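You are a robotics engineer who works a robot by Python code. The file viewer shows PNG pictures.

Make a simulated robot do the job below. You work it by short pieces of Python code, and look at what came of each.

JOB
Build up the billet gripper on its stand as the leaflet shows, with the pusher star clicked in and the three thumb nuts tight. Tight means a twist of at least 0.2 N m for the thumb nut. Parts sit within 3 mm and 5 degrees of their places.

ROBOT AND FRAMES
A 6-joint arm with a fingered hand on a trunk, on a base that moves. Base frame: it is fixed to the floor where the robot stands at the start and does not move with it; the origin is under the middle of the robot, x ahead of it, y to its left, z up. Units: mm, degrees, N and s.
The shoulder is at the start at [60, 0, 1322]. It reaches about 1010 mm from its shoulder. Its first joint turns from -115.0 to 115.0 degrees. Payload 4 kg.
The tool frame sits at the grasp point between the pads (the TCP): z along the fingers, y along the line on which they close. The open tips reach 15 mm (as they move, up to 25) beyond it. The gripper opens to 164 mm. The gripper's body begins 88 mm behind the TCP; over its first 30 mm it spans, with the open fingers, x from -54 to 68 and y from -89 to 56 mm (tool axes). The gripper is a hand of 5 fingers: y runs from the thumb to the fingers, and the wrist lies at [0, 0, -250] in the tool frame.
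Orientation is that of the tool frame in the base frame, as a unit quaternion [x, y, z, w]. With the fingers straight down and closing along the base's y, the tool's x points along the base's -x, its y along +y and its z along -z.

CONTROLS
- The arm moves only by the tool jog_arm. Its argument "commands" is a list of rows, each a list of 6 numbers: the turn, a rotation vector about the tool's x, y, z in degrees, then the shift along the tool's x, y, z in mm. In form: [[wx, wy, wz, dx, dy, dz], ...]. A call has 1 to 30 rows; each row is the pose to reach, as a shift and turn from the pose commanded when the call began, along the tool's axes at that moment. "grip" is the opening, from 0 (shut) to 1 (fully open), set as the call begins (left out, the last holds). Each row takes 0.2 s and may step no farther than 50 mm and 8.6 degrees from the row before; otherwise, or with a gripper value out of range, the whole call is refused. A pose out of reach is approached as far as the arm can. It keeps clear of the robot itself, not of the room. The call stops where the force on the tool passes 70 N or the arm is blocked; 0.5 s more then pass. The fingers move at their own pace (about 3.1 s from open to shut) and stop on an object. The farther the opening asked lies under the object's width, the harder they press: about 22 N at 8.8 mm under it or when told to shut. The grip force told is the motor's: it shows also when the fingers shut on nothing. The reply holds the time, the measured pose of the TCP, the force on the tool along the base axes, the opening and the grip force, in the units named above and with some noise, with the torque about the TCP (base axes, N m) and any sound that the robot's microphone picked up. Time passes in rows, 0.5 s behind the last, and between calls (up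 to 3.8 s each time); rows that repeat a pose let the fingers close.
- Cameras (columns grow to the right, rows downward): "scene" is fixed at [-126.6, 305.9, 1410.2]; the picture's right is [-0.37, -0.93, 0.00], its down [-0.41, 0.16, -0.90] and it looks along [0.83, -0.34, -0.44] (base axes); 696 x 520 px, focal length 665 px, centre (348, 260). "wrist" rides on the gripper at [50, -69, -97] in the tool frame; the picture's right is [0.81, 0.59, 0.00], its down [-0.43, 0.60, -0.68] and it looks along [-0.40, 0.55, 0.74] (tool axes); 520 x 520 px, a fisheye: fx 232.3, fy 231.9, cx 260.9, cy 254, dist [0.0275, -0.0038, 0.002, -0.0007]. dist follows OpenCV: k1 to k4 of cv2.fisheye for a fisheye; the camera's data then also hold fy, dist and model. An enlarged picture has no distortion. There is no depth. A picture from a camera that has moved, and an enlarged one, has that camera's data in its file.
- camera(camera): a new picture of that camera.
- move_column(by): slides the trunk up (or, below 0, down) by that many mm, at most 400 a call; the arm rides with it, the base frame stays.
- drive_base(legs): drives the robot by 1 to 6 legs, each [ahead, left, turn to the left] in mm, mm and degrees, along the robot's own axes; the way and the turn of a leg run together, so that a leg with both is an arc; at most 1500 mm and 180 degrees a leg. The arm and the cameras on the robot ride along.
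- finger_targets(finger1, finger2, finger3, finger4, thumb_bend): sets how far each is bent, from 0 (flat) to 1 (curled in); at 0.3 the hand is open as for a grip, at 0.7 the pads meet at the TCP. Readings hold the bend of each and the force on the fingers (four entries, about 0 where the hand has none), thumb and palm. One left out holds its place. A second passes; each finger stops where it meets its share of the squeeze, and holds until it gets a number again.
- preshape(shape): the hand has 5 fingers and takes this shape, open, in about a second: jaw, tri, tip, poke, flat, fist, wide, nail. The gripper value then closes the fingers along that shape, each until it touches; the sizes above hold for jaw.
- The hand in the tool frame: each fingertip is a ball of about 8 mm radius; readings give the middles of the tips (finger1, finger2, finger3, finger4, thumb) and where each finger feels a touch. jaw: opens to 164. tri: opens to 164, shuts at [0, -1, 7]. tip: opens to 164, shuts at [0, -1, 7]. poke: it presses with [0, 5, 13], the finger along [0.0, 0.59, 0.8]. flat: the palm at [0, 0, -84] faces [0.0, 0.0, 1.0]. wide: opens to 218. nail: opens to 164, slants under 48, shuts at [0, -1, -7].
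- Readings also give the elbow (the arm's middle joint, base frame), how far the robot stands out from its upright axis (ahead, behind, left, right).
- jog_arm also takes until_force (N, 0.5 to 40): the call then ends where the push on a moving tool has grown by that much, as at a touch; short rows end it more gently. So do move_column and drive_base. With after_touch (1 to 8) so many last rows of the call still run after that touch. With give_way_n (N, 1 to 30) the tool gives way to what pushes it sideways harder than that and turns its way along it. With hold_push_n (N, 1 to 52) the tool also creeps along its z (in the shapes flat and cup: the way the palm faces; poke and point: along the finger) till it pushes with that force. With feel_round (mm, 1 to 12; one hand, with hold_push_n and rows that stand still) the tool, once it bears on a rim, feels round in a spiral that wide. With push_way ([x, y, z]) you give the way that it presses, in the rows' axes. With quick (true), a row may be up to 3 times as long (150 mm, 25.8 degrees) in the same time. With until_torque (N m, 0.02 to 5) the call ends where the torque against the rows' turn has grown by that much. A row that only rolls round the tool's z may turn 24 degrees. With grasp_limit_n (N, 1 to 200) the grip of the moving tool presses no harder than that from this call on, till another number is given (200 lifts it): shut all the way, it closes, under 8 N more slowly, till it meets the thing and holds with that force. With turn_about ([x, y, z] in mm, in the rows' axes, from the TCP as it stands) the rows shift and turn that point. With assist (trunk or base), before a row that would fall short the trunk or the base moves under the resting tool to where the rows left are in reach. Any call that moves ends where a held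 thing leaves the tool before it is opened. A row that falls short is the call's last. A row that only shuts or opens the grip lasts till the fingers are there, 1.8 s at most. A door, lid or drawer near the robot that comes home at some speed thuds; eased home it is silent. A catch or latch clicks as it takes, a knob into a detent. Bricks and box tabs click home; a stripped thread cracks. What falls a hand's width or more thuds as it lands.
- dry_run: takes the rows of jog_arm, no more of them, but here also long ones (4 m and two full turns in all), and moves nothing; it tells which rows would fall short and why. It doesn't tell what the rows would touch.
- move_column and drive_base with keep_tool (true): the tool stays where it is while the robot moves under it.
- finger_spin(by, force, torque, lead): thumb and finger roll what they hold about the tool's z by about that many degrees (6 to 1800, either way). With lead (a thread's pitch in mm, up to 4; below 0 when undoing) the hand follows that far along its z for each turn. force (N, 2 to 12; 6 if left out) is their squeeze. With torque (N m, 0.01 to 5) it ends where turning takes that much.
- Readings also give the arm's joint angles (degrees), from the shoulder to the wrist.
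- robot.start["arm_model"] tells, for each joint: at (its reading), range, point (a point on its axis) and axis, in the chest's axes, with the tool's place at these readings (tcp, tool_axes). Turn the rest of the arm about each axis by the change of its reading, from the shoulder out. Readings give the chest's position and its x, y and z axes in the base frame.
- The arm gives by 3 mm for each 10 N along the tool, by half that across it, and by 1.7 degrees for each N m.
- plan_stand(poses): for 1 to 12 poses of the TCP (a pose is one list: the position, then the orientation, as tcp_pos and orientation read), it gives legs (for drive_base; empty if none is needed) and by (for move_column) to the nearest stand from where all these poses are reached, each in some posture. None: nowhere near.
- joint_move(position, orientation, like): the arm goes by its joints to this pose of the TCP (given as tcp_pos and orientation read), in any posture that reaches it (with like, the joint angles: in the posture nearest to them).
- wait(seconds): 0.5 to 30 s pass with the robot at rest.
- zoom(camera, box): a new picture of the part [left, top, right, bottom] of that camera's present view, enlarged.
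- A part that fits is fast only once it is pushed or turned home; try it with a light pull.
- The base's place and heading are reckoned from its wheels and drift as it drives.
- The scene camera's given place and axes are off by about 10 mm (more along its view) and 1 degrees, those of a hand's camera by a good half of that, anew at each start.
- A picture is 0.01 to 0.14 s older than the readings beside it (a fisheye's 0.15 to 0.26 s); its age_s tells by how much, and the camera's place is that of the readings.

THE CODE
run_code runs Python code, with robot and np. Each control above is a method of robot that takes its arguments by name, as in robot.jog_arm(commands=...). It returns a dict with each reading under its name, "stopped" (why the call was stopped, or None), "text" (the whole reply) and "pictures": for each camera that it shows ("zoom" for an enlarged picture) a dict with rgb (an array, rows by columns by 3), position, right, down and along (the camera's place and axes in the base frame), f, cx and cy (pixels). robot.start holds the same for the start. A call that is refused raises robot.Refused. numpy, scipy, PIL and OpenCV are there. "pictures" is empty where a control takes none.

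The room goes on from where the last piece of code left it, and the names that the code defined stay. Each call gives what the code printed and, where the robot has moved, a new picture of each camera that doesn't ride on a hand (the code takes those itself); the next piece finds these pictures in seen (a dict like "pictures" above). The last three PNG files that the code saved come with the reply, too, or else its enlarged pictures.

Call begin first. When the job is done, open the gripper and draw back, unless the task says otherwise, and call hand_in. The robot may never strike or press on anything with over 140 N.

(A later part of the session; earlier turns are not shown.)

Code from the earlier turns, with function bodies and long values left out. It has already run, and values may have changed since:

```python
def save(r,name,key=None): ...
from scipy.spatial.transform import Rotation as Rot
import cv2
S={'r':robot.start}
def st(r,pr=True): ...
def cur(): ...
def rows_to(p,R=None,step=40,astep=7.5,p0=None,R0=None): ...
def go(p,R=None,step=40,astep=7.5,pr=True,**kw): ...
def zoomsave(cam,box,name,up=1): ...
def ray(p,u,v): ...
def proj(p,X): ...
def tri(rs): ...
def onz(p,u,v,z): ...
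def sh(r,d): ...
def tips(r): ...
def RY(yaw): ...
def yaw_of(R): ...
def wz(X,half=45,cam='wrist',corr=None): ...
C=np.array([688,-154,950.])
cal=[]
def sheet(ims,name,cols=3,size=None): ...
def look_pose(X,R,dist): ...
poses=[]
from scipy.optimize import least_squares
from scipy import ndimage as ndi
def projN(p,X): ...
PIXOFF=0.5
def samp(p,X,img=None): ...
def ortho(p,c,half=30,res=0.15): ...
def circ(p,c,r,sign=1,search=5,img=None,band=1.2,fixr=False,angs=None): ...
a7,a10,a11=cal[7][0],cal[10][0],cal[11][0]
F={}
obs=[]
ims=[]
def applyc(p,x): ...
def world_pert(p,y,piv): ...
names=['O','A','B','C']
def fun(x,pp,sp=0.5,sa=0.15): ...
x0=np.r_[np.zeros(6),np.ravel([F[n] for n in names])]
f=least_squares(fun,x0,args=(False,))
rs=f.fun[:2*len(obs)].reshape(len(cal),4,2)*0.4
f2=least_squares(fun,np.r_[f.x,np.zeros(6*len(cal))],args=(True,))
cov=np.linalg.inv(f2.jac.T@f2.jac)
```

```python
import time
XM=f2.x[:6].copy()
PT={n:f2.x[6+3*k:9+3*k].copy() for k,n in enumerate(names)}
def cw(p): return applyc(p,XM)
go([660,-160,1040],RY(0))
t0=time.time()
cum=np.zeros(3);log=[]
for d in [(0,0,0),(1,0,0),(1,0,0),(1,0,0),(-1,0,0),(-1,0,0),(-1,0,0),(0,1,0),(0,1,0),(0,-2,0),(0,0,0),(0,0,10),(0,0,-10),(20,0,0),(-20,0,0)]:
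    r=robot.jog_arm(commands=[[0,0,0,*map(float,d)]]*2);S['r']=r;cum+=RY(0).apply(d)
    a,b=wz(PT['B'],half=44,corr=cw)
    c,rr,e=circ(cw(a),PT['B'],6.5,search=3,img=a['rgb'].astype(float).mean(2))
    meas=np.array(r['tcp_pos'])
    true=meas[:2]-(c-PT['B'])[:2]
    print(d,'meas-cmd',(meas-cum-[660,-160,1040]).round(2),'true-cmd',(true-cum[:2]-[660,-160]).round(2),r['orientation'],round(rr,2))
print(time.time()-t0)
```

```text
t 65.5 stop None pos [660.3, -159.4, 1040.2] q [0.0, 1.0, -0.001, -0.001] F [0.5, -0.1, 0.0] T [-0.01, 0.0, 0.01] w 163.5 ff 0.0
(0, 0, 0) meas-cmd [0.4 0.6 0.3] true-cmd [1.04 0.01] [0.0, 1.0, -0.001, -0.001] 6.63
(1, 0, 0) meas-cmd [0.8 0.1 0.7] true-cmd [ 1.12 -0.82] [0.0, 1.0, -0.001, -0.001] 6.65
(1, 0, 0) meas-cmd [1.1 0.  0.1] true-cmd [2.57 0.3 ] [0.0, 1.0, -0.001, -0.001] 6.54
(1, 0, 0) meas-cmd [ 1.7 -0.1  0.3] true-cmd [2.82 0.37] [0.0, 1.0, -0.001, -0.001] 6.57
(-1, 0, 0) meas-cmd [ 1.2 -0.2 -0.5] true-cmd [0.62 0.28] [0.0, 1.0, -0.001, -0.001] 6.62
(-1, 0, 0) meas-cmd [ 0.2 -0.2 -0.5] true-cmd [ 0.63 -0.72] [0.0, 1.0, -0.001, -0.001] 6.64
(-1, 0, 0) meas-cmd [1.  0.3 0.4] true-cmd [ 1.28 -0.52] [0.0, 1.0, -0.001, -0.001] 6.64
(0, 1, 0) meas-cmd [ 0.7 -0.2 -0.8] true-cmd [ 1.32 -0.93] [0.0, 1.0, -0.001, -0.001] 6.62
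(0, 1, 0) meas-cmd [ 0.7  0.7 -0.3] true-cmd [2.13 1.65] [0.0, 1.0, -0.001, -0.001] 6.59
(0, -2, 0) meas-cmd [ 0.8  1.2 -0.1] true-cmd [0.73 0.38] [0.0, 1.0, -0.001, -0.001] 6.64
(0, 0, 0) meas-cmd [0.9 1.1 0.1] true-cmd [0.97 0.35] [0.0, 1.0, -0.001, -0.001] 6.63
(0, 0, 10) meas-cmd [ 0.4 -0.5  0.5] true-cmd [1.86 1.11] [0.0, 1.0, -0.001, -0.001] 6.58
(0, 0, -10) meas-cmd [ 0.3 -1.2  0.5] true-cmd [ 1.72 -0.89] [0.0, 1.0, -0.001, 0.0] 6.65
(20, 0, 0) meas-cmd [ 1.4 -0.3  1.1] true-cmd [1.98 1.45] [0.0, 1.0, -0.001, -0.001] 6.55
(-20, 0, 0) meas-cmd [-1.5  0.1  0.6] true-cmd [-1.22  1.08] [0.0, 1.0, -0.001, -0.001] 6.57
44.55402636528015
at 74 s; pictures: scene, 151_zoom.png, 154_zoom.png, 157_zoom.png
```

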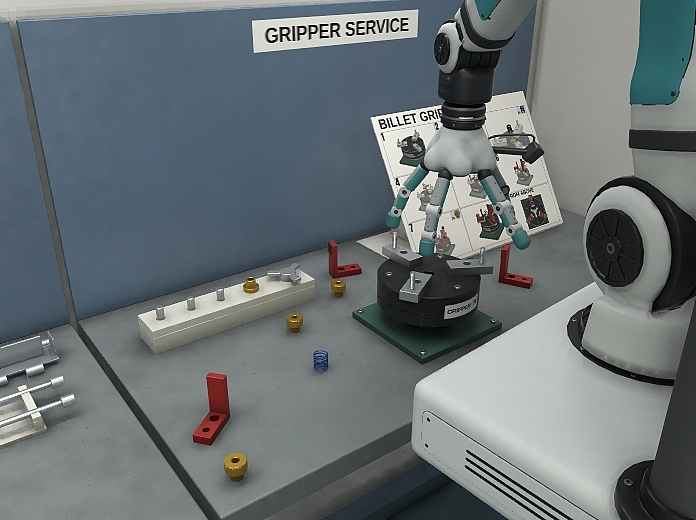

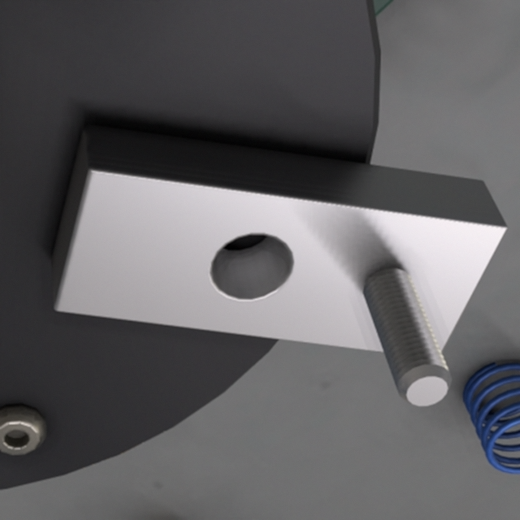

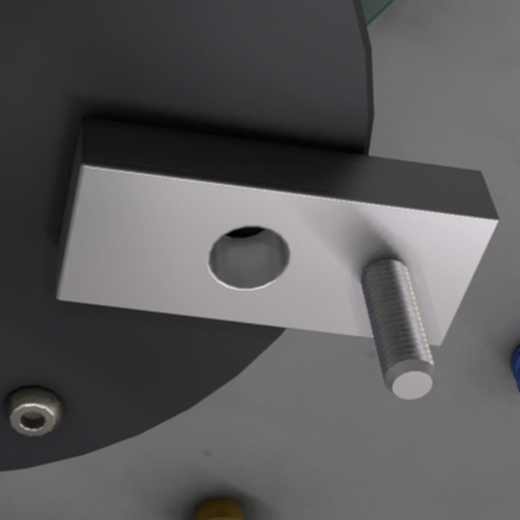

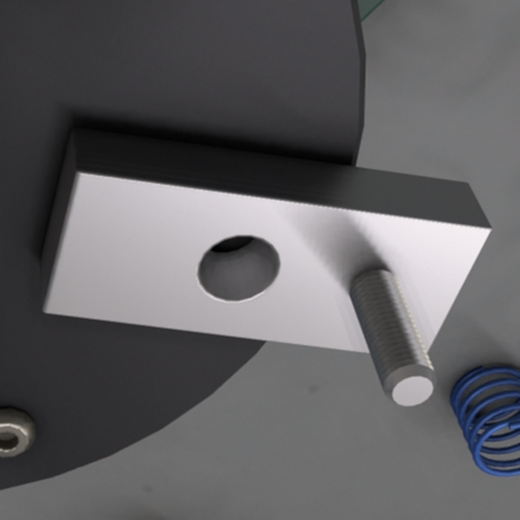

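```python
def view(X,yaw,h=80,k=0.8,half=60,tilt=0,extra=()):
    R=RY(yaw);X=np.array(X,float)
    p=X-R.apply([-0.54*h*k,0.74*h*k,0]);p[2]=X[2]+h
    go(p,R,pr=False);st(robot.wait(seconds=0.5),False)
    out=[]
    for Y in [X]+list(extra):
        a,b=wz(Y,half=half,corr=cw);out.append(a)
    return out,b
go([680,0,1060],RY(-40))
V={}
ims=[]
for yaw in (-100,-40,20):
    o,b=view([812,75,915],yaw,h=125,k=0.6,half=60,extra=[[785,215,915]]);V['rack',yaw]=(o,b);ims+=[o[0]['rgb'],o[1]['rgb'],b['rgb']]
    print(S['r']['tcp_pos'],S['r']['joint angles'])
sheet(ims,'a.png',3)
```

```text
t 76.2 stop None pos [681.1, 0.3, 1061.0] q [0.342, 0.94, 0.001, 0.0] F [0.3, -0.2, -0.1] T [-0.01, -0.02, -0.04] w 163.5 ff 0.0
[763.9, 123.1, 1037.4] [-8.7, 27.4, 0.0, 95.1, 0.2, 57.4, 38.8]
[747.0, 59.6, 1040.9] [-3.4, 20.9, 0.0, 104.2, 0.0, 55.0, -26.6]
[792.9, 9.7, 1041.6] [3.3, 24.3, 0.0, 99.3, -0.3, 56.0, -93.1]
at 84 s; pictures: scene, a.png
```

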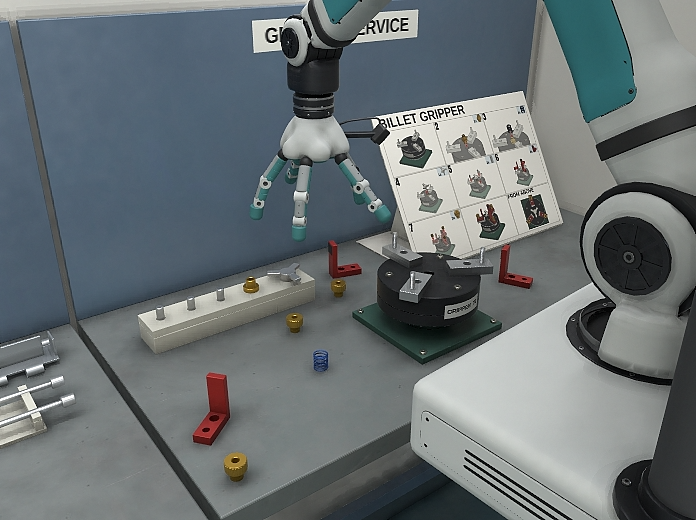

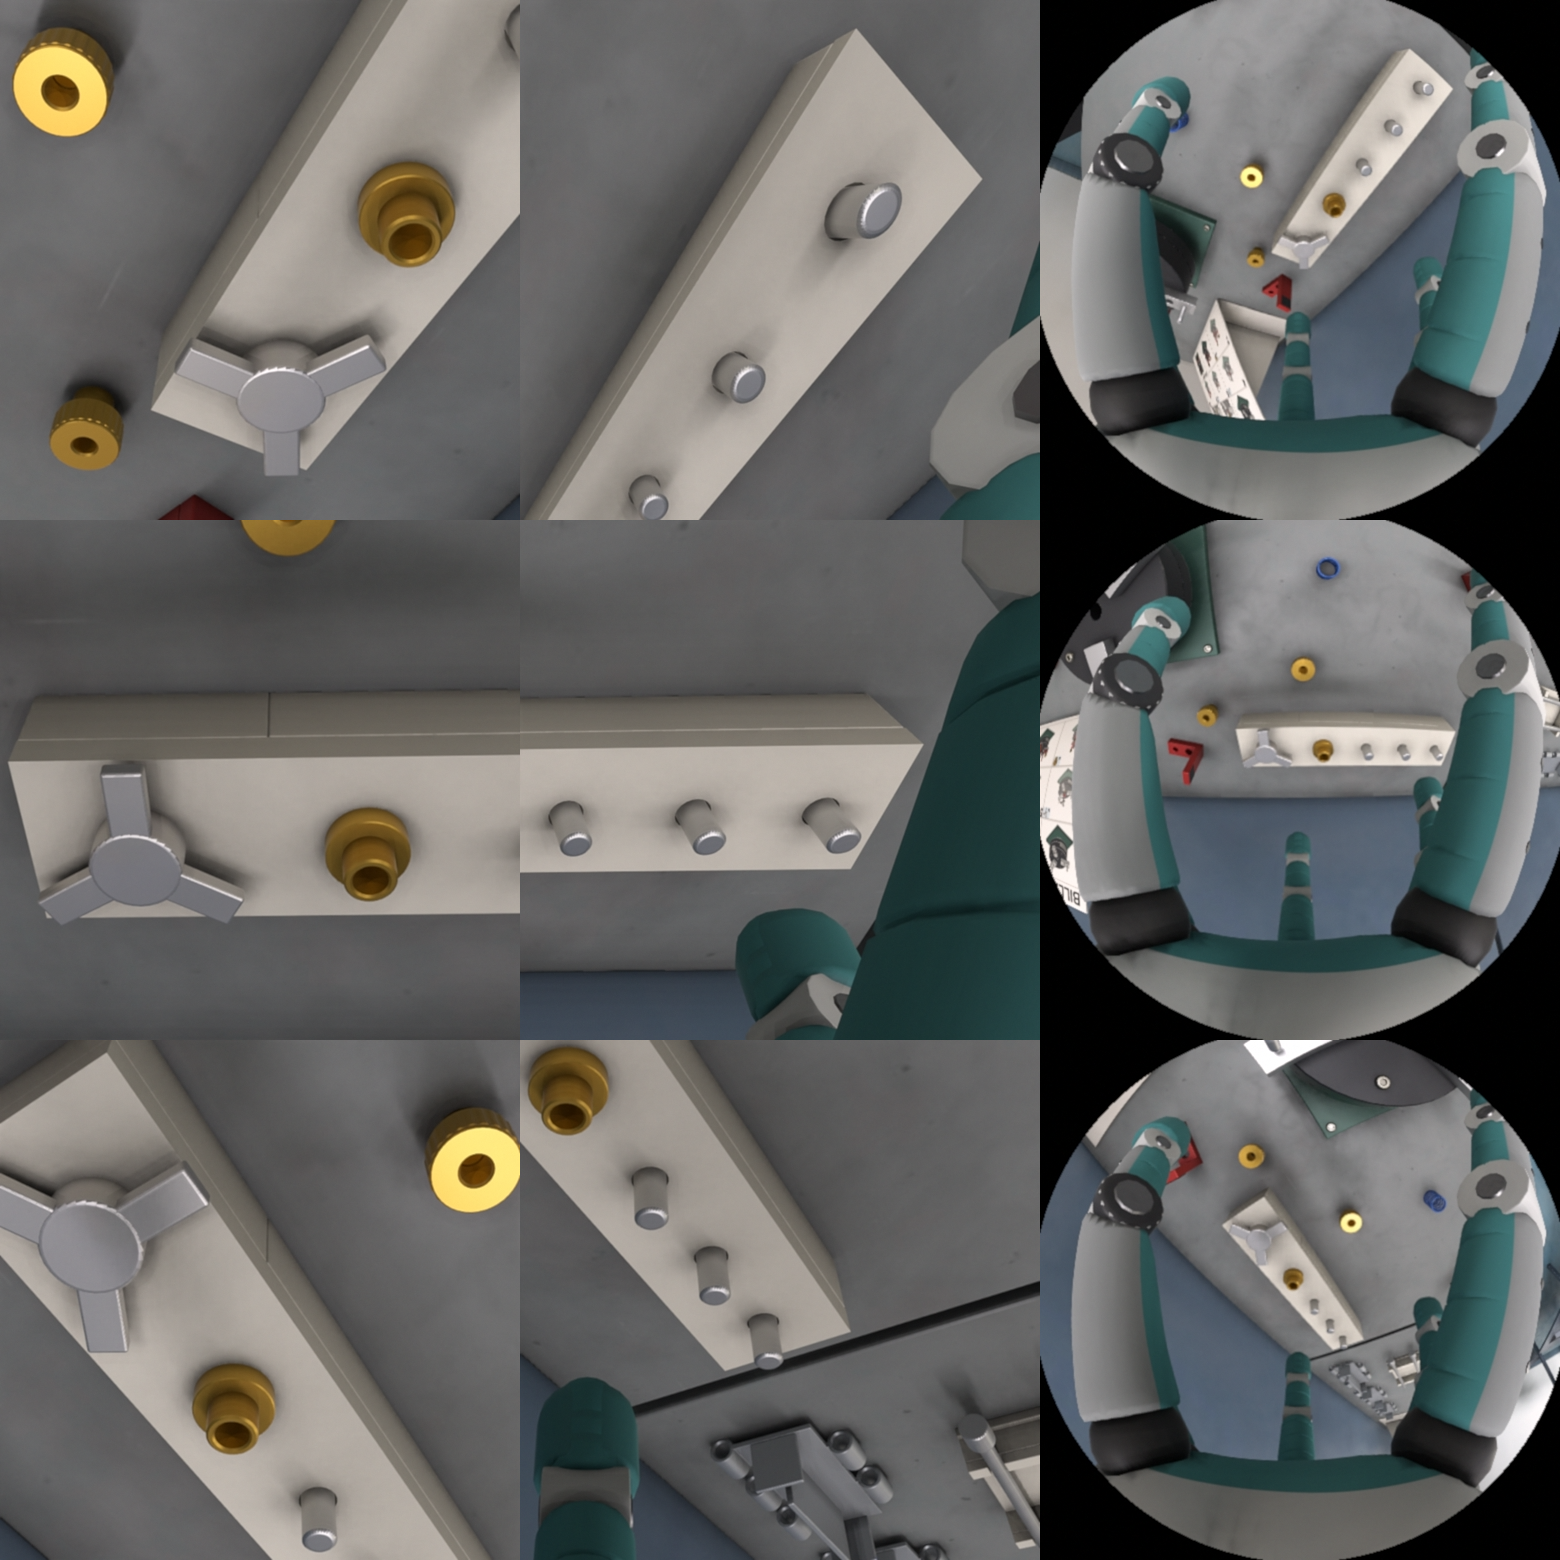

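```python
def T(n,*L):
    X,e=tri([ray(cw(p),*uv) for p,uv in L]);PT[n]=X;print(n,X.round(1),np.round(e,1));return X
g=lambda y,k:V['rack',y][0][k]
def T3(n,k,*uvs): return T(n,*[(g(y,k),uv) for y,uv in zip((-100,-40,20),uvs) if uv is not None])
T3('bush',0,(411,242),(371,361),(232,396));T3('star',0,(282,399),(135,350),(89,207))
T3('d3',1,(133,507),(54,323),(131,178));T3('d2',1,(226,384),(188,322),(194,255));T3('d1',1,(360,210),(323,320),(248,321))
T3('rFL',1,(336,29),(402,224),(330,291));T3('rBL',1,(462,179),(331,348),(206,330));T3('rFR',0,(151,410),(9,241),(108,13))
T3('nutA',0,(61,93),None,(476,130));T3('arm1',0,(184,358),(122,255),(194,149));T3('arm2',0,(376,355),(233,391),(108,311))
print('wall',onz(cw(g(-40,1)),100,451,870),onz(cw(V['rack',-40][1]),150,276,870))
ims=[]
for yaw in (-130,-40,40):
    o,b=view([610,62,890],yaw,h=135,k=0.5,half=44,extra=[[722,65,885]]);V['spring',yaw]=(o,b);ims+=[o[0]['rgb'],o[1]['rgb'],b['rgb']]
sheet(ims,'a.png',3)
```

```text
bush [831.2 112.3 919.7] [0.5 0.6 0.3]
star [850.9  44.2 912.3] [0.4 0.3 0.2]
d3 [816.5 165.5 918.3] [0.4 0.5 0.1]
d2 [802.9 213.9 918.6] [0.5 0.9 0.4]
d1 [789.4 263.1 918.4] [0.7 1.  0.3]
rFL [753.8 278.9 899.2] [0.8 1.1 0.3]
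rBL [811.3 294.8 899.8] [1.  1.2 0.6]
rFR [830.3   2.3 900.2] [0.9 0.6 0.4]
nutA [746.6  63.8 884.6] [0.4 0.4]
arm1 [818.1  35.5 912.7] [0.3 0.4 0.1]
arm2 [858.6  76.8 912.9] [0.1 0.1 0.1]
wall [924.37045163 257.27563993 870.        ] [1016.81022848  -82.82072308  870.        ]
at 96 s; pictures: scene, a.png
```

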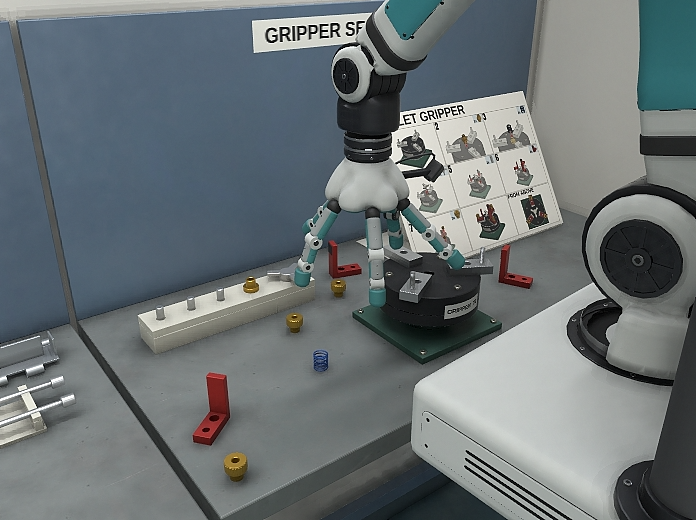

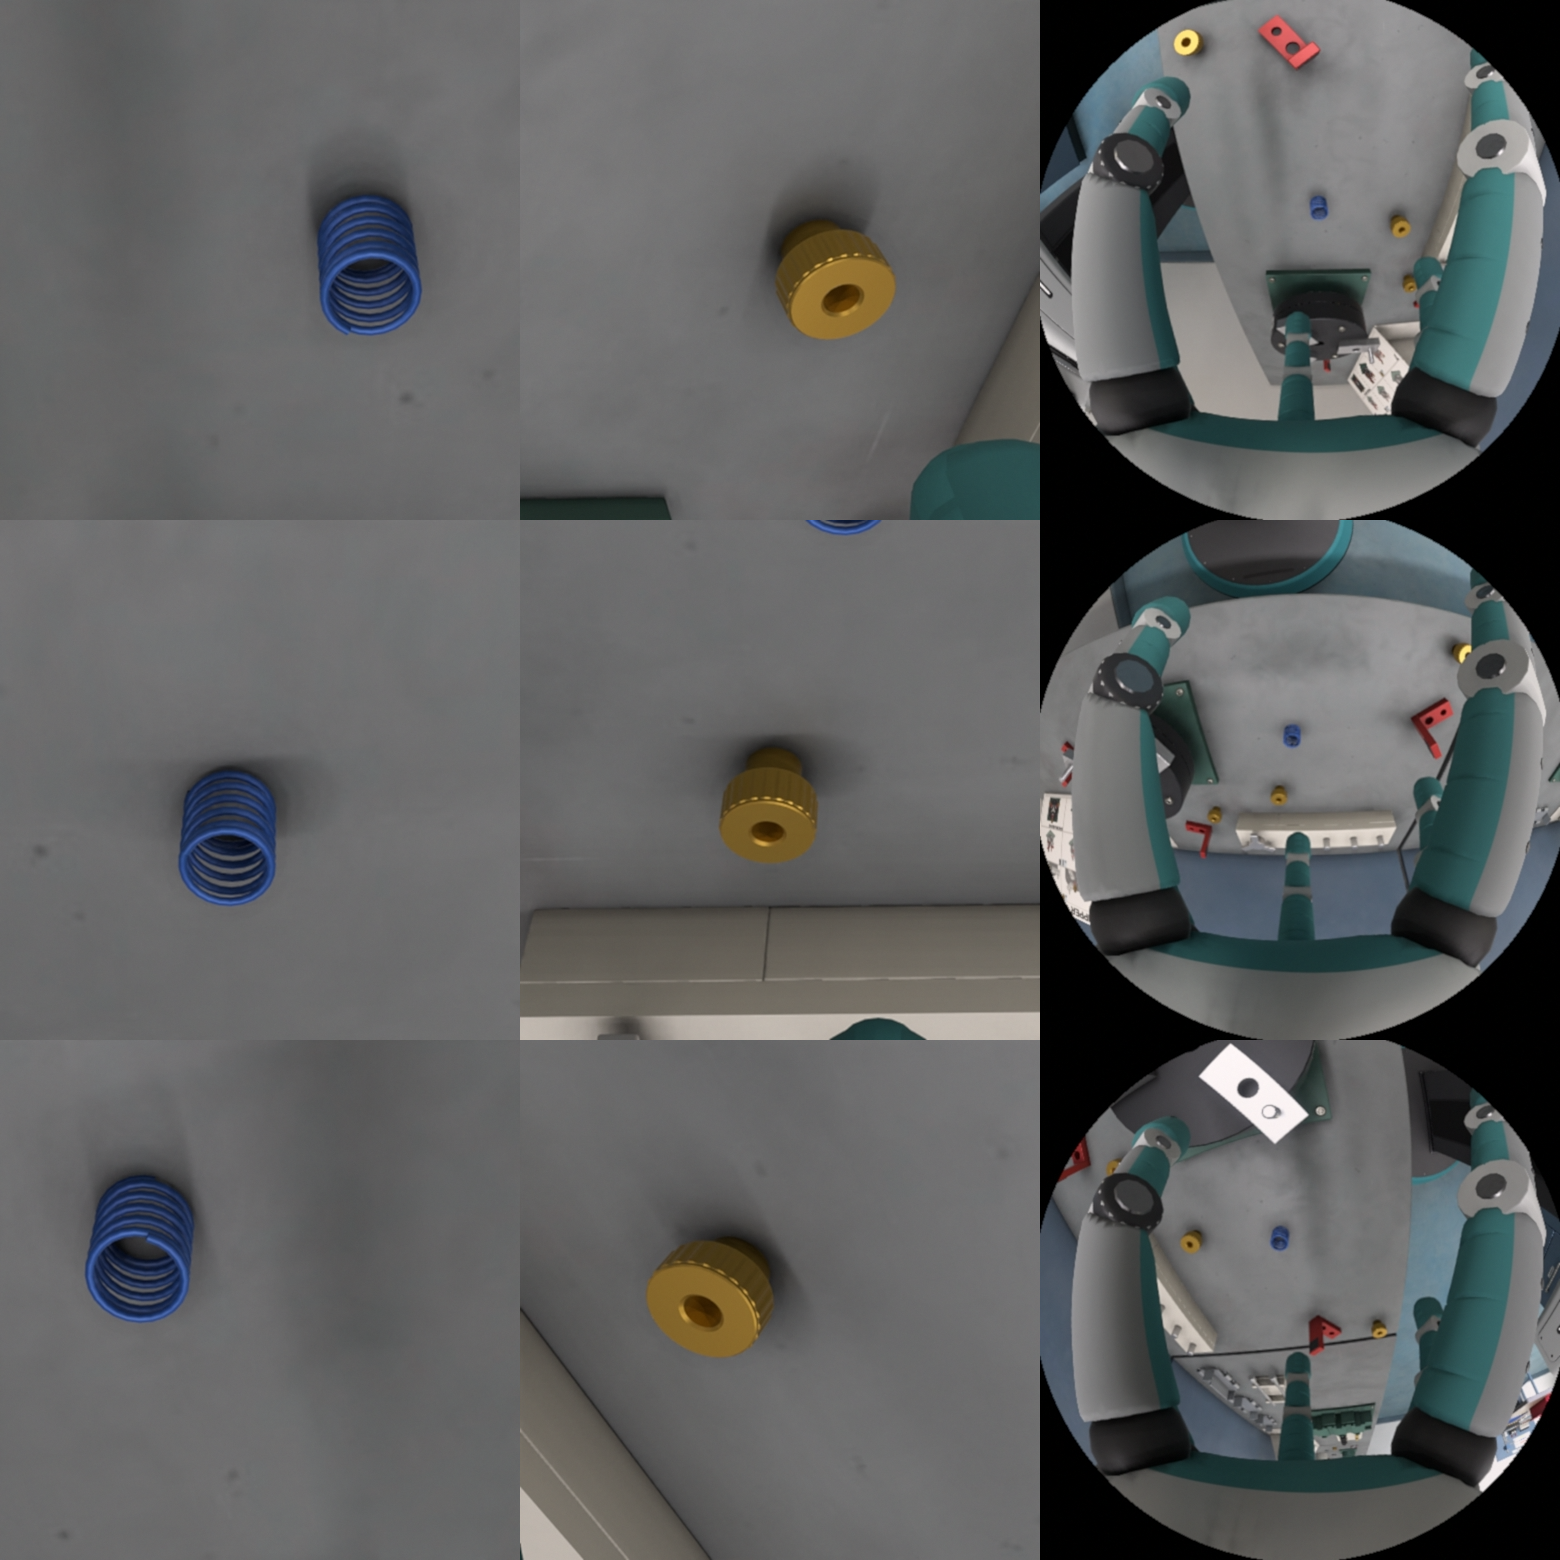

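```python
def TV(n,key,k,*uvs):
    ys=[y for (kk,y) in V if kk==key]
    return T(n,*[(V[key,y][0][k],uv) for y,uv in zip(ys,uvs) if uv is not None])
TV('spring','spring',0,(371,293),(227,346),(138,236));TV('nutA','spring',1,(322,299),(248,312),(181,272));TV('speck','spring',0,(406,398),(41,331),(63,495))
ims=[]
for yaw in (50,-30,-120):
    o,b=view([555,232,885],yaw,h=135,k=0.6,half=50,extra=[[470,220,880]]);V['jawL',yaw]=(o,b);ims+=[o[0]['rgb'],o[1]['rgb'],b['rgb']]
    print(S['r']['tcp_pos'],S['r']['joint angles'])
sheet(ims,'a.png',3)
```

```text
spring [634.5  59.1 884. ] [0.6 0.8 0.3]
nutA [748.4  64.1 884.1] [0.6 0.9 0.3]
speck [631.   52.  933.8] [15.4 37.7 28.6]
[571.3, 159.7, 1019.8] [-25.7, 10.7, 0.0, 122.0, -0.2, 47.4, -94.2]
[488.5, 200.4, 1021.1] [-38.0, 7.9, 0.0, 125.6, 0.0, 46.3, -1.9]
[524.6, 300.7, 1018.8] [-40.3, 22.0, 0.0, 106.1, 0.4, 51.7, 90.3]
at 105 s; pictures: scene, a.png
```

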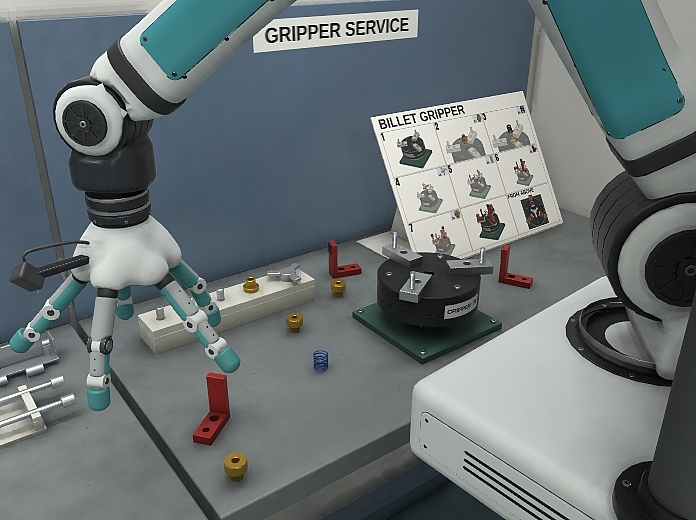

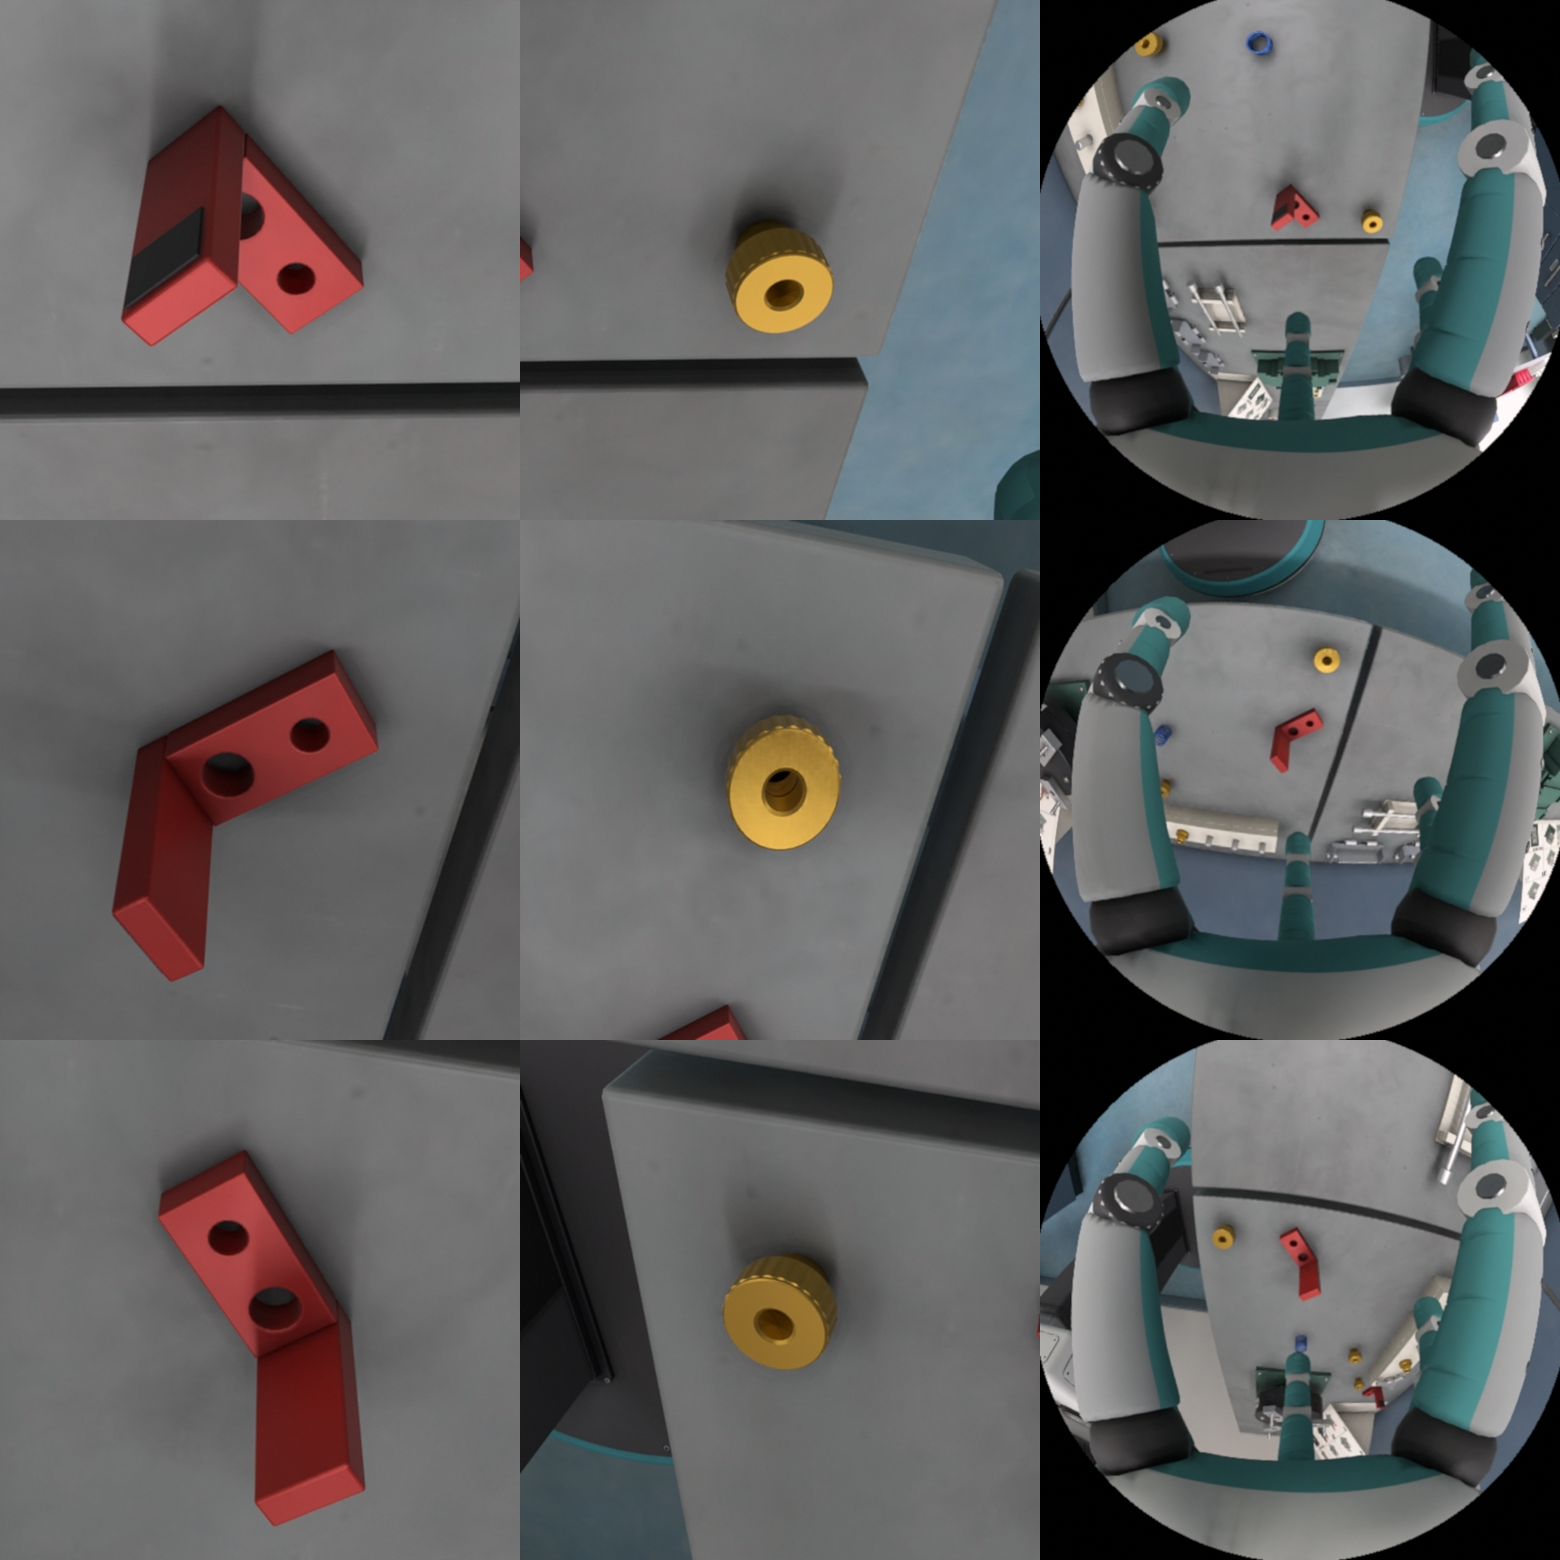

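```python
k='jawL'
TV('L_s',k,0,(296,278),(310,214),(229,198));TV('L_b',k,0,None,(228,254),(274,269))
TV('L_fn',k,0,(363,287),(334,171),(160,177));TV('L_ff',k,0,(293,334),(378,228),(245,133))
TV('L_pn',k,0,(208,259),(113,392),(275,486));TV('L_un',k,0,(237,287),(146,377),(255,461));TV('L_uf',k,0,(151,346),(204,447),(346,426));TV('L_pf',k,0,(122,321),(172,461),(365,449))
TV('L_bot',k,0,(221,105),(139,230),None);TV('L_bot2',k,0,None,(333,130),(163,155))
TV('nutC',k,1,(263,295),(264,272),(255,285));TV('tcorner',k,1,(358,356),(482,60),(84,56))
top=np.mean([PT[n] for n in('L_pn','L_un','L_uf','L_pf')],0);fe=(PT['L_fn']+PT['L_ff'])/2
u=(fe-top)[:2];u/=np.linalg.norm(u);print('top',top,'dir',np.degrees(np.arctan2(u[1],u[0])))
for n in PT:
    if n.startswith('L_'): d=PT[n]-top;print(n,round(d[:2]@u,1),round(np.cross(u,d[:2]),1),round(d[2],1))
go([680,60,1080],RY(-120))
ims=[]
for yaw in (-150,-90,-30):
    o,b=view([885,-72,885],yaw,h=185,k=0.75,half=44,extra=[[828,-40,880]]);V['jawM',yaw]=(o,b);ims+=[o[0]['rgb'],o[1]['rgb'],b['rgb']]
    print(S['r']['tcp_pos'],S['r']['joint angles'])
sheet(ims,'a.png',3)
```

```text
L_s [543.3 239.8 871.4] [0.2 0.2 0.1]
L_b [561.5 226.  871.9] [0. 0.]
L_fn [527.1 238.5 873.4] [1.4 2.1 1.3]
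L_ff [539.7 256.9 871.6] [0.2 0.2 0.3]
L_pn [571.3 204.8 925.8] [0.1 0.2 0.1]
L_un [564.2 209.9 925.7] [0.1 0.1 0.2]
L_uf [578.  228.5 926. ] [0.3 0.3 0.3]
L_pf [585.  223.7 925.8] [0.1 0.1 0.1]
L_bot [571.3 204.8 860.1] [0.1 0.1]
L_bot2 [526.1 238.  860.3] [0.2 0.2]
nutC [462.5 220.  884.6] [0.2 0.2 0.1]
tcorner [409.7 248.4 859.9] [0.3 0.4 0.3]
top [574.62419314 216.7161508  925.81513721] dir 143.0844356306527
Traceback (most recent call last):
  File "code23", line 11, in <module>
    if n.startswith('L_'): d=PT[n]-top;print(n,round(d[:2]@u,1),round(np.cross(u,d[:2]),1),round(d[2],1))
                                                                ~~~~~^^^^^^^^^^^^^^^^^^^^^
TypeError: type numpy.ndarray doesn't define __round__ method
at 105 s; pictures: none, as the robot has not moved
```

```python
def cr(a,b): return float(a[0]*b[1]-a[1]*b[0])
fe=PT['L_s'];u=(fe-top)[:2];u/=np.linalg.norm(u);print('top',top,'dir',np.degrees(np.arctan2(u[1],u[0])))
for n in PT:
    if n.startswith('L_'): d=PT[n]-top;print(n,round(float(d[:2]@u),1),round(cr(u,d),1),round(float(d[2]),1))
go([680,60,1080],RY(-120))
ims=[]
for yaw in (-150,-90,-30):
    o,b=view([885,-72,885],yaw,h=185,k=0.75,half=44,extra=[[828,-40,880]]);V['jawM',yaw]=(o,b);ims+=[o[0]['rgb'],o[1]['rgb'],b['rgb']]
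    print(S['r']['tcp_pos'],S['r']['joint angles'])
sheet(ims,'a.png',3)
```

```text
top [574.62419314 216.7161508  925.81513721] dir 143.61814258207
L_s 39.0 0.0 -54.4
L_b 16.1 0.4 -54.0
L_fn 51.2 10.7 -52.4
L_ff 51.9 -11.6 -54.3
L_pn -4.4 11.6 0.0
L_un 4.3 11.7 -0.1
L_uf 4.3 -11.4 0.1
L_pf -4.2 -11.8 -0.0
L_bot -4.4 11.6 -65.7
L_bot2 51.7 11.7 -65.5
t 107.4 stop None pos [680.9, 59.0, 1080.4] q [0.865, 0.501, -0.001, 0.001] F [0.1, 0.4, 0.1] T [0.0, 0.03, 0.01] w 163.5 ff 0.1
[895.3, 56.1, 1069.9] [2.3, 40.7, 0.0, 68.8, 0.5, 70.6, 76.2]
[783.5, 4.5, 1071.1] [3.3, 20.7, 0.0, 99.9, -0.5, 59.0, 18.8]
[769.5, -122.8, 1069.7] [17.4, 16.2, 0.0, 106.5, 0.2, 57.8, -57.3]
at 116 s; pictures: scene, a.png
```

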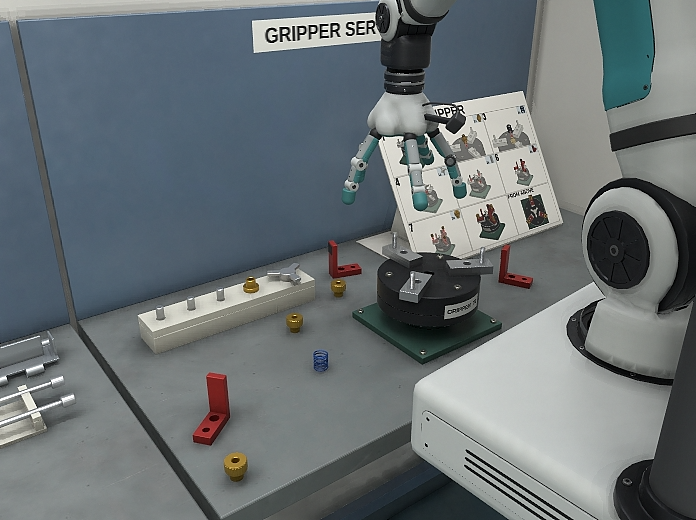

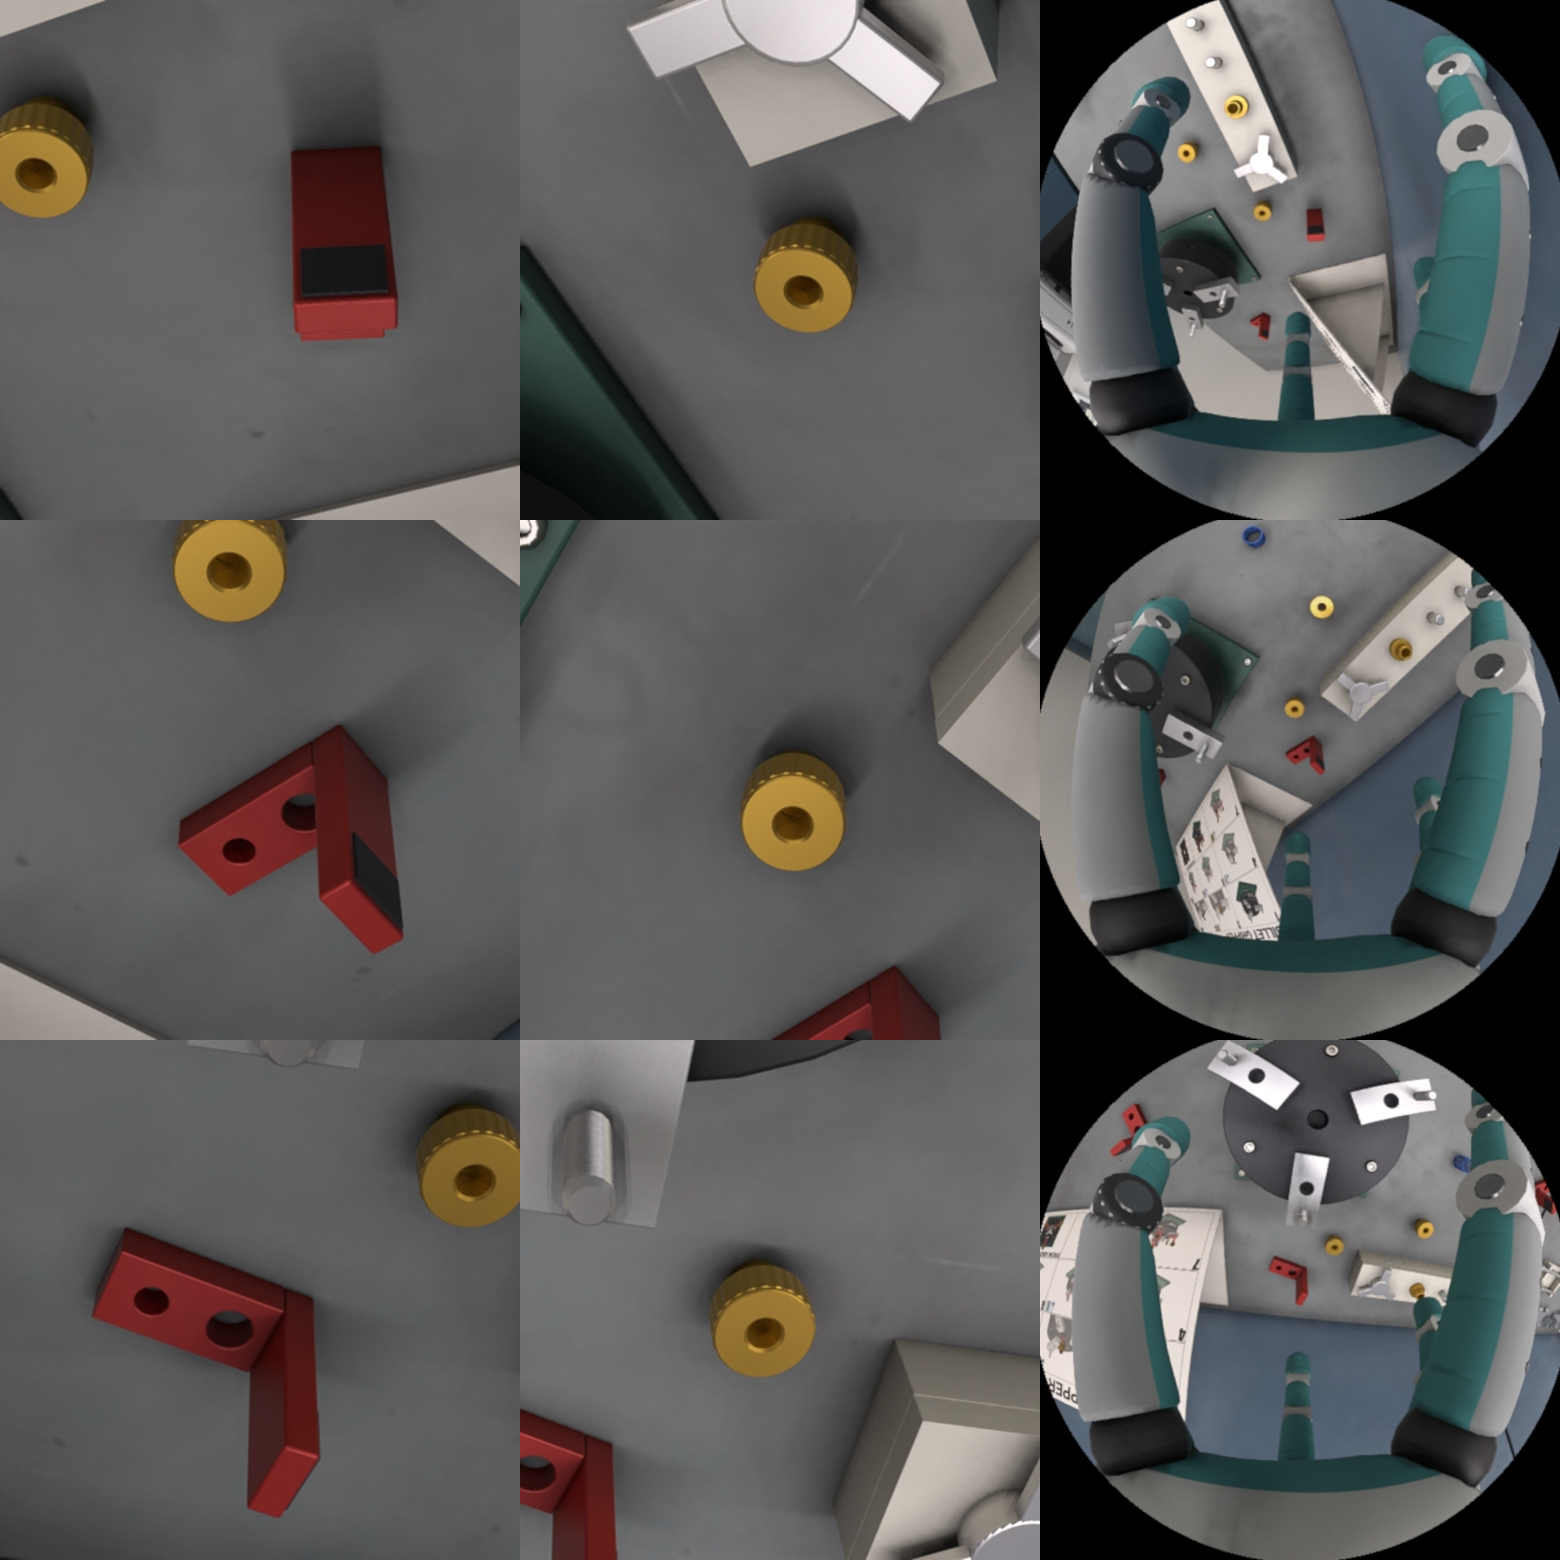

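```python
k='jawM'
TV('M_s',k,0,None,(239,331),(151,261));TV('M_pn',k,0,(294,303),(350,361),(320,417));TV('M_pf',k,0,(396,297),(404,417),(279,478));TV('M_un',k,0,(296,334),(319,378),(287,407));TV('M_uf',k,0,(398,327),(375,434),(247,467))
TV('nutB',k,1,(284,291),(273,304),(245,294))
T('leafLL',(V[k,-150][1],(250,277)),(V[k,-90][1],(188,245)),(V[k,-30][1],(183,169)))
print('wall',onz(cw(g(-40,1)),100,451,860),onz(cw(V['rack',-40][1]),150,276,860))
print(S['r']['bend'],S['r']['fingertips'])
go([600,-260,1120],RY(-30))
s1=zoomsave('scene',[340,215,540,365],'a.png',2);s2=zoomsave('scene',[130,240,360,412],'b.png',2);s3=zoomsave('scene',[150,360,364,520],'c.png',2)
```

```text
M_s [905.4 -96.1 871.8] [1.5 1.5]
M_pn [893.9 -52.3 926.4] [0.3 1.4 1.7]
M_pf [917.3 -52.5 926.1] [0.1 1.2 1.2]
M_un [893.8 -61.2 926.7] [0.3 1.3 1.6]
M_uf [917.6 -61.4 925.8] [0.2 1.5 1.6]
nutB [831.  -40.1 885.2] [0.6 1.4 1.9]
leafLL [ 850.6 -206.6  860.4] [1.8 4.  4.9]
wall [933.96188494 265.29568088 860.        ] [1029.87739847  -87.58830929  860.        ]
[0.0, 0.3, 0.3, 0.0, 0.3] [[112.7, -37.4, -10.6], [53.2, 73.2, 5.6], [-53.6, 73.0, 5.8], [-113.3, -36.2, -10.4], [0.6, -89.9, 7.3]]
t 117.8 stop None pos [599.2, -262.0, 1117.0] q [0.259, 0.966, 0.003, 0.0] F [0.8, -0.7, -0.7] T [-0.02, 0.02, 0.0] w 163.5 ff 0.1
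at 118 s; pictures: scene, a.png, b.png, c.png
```

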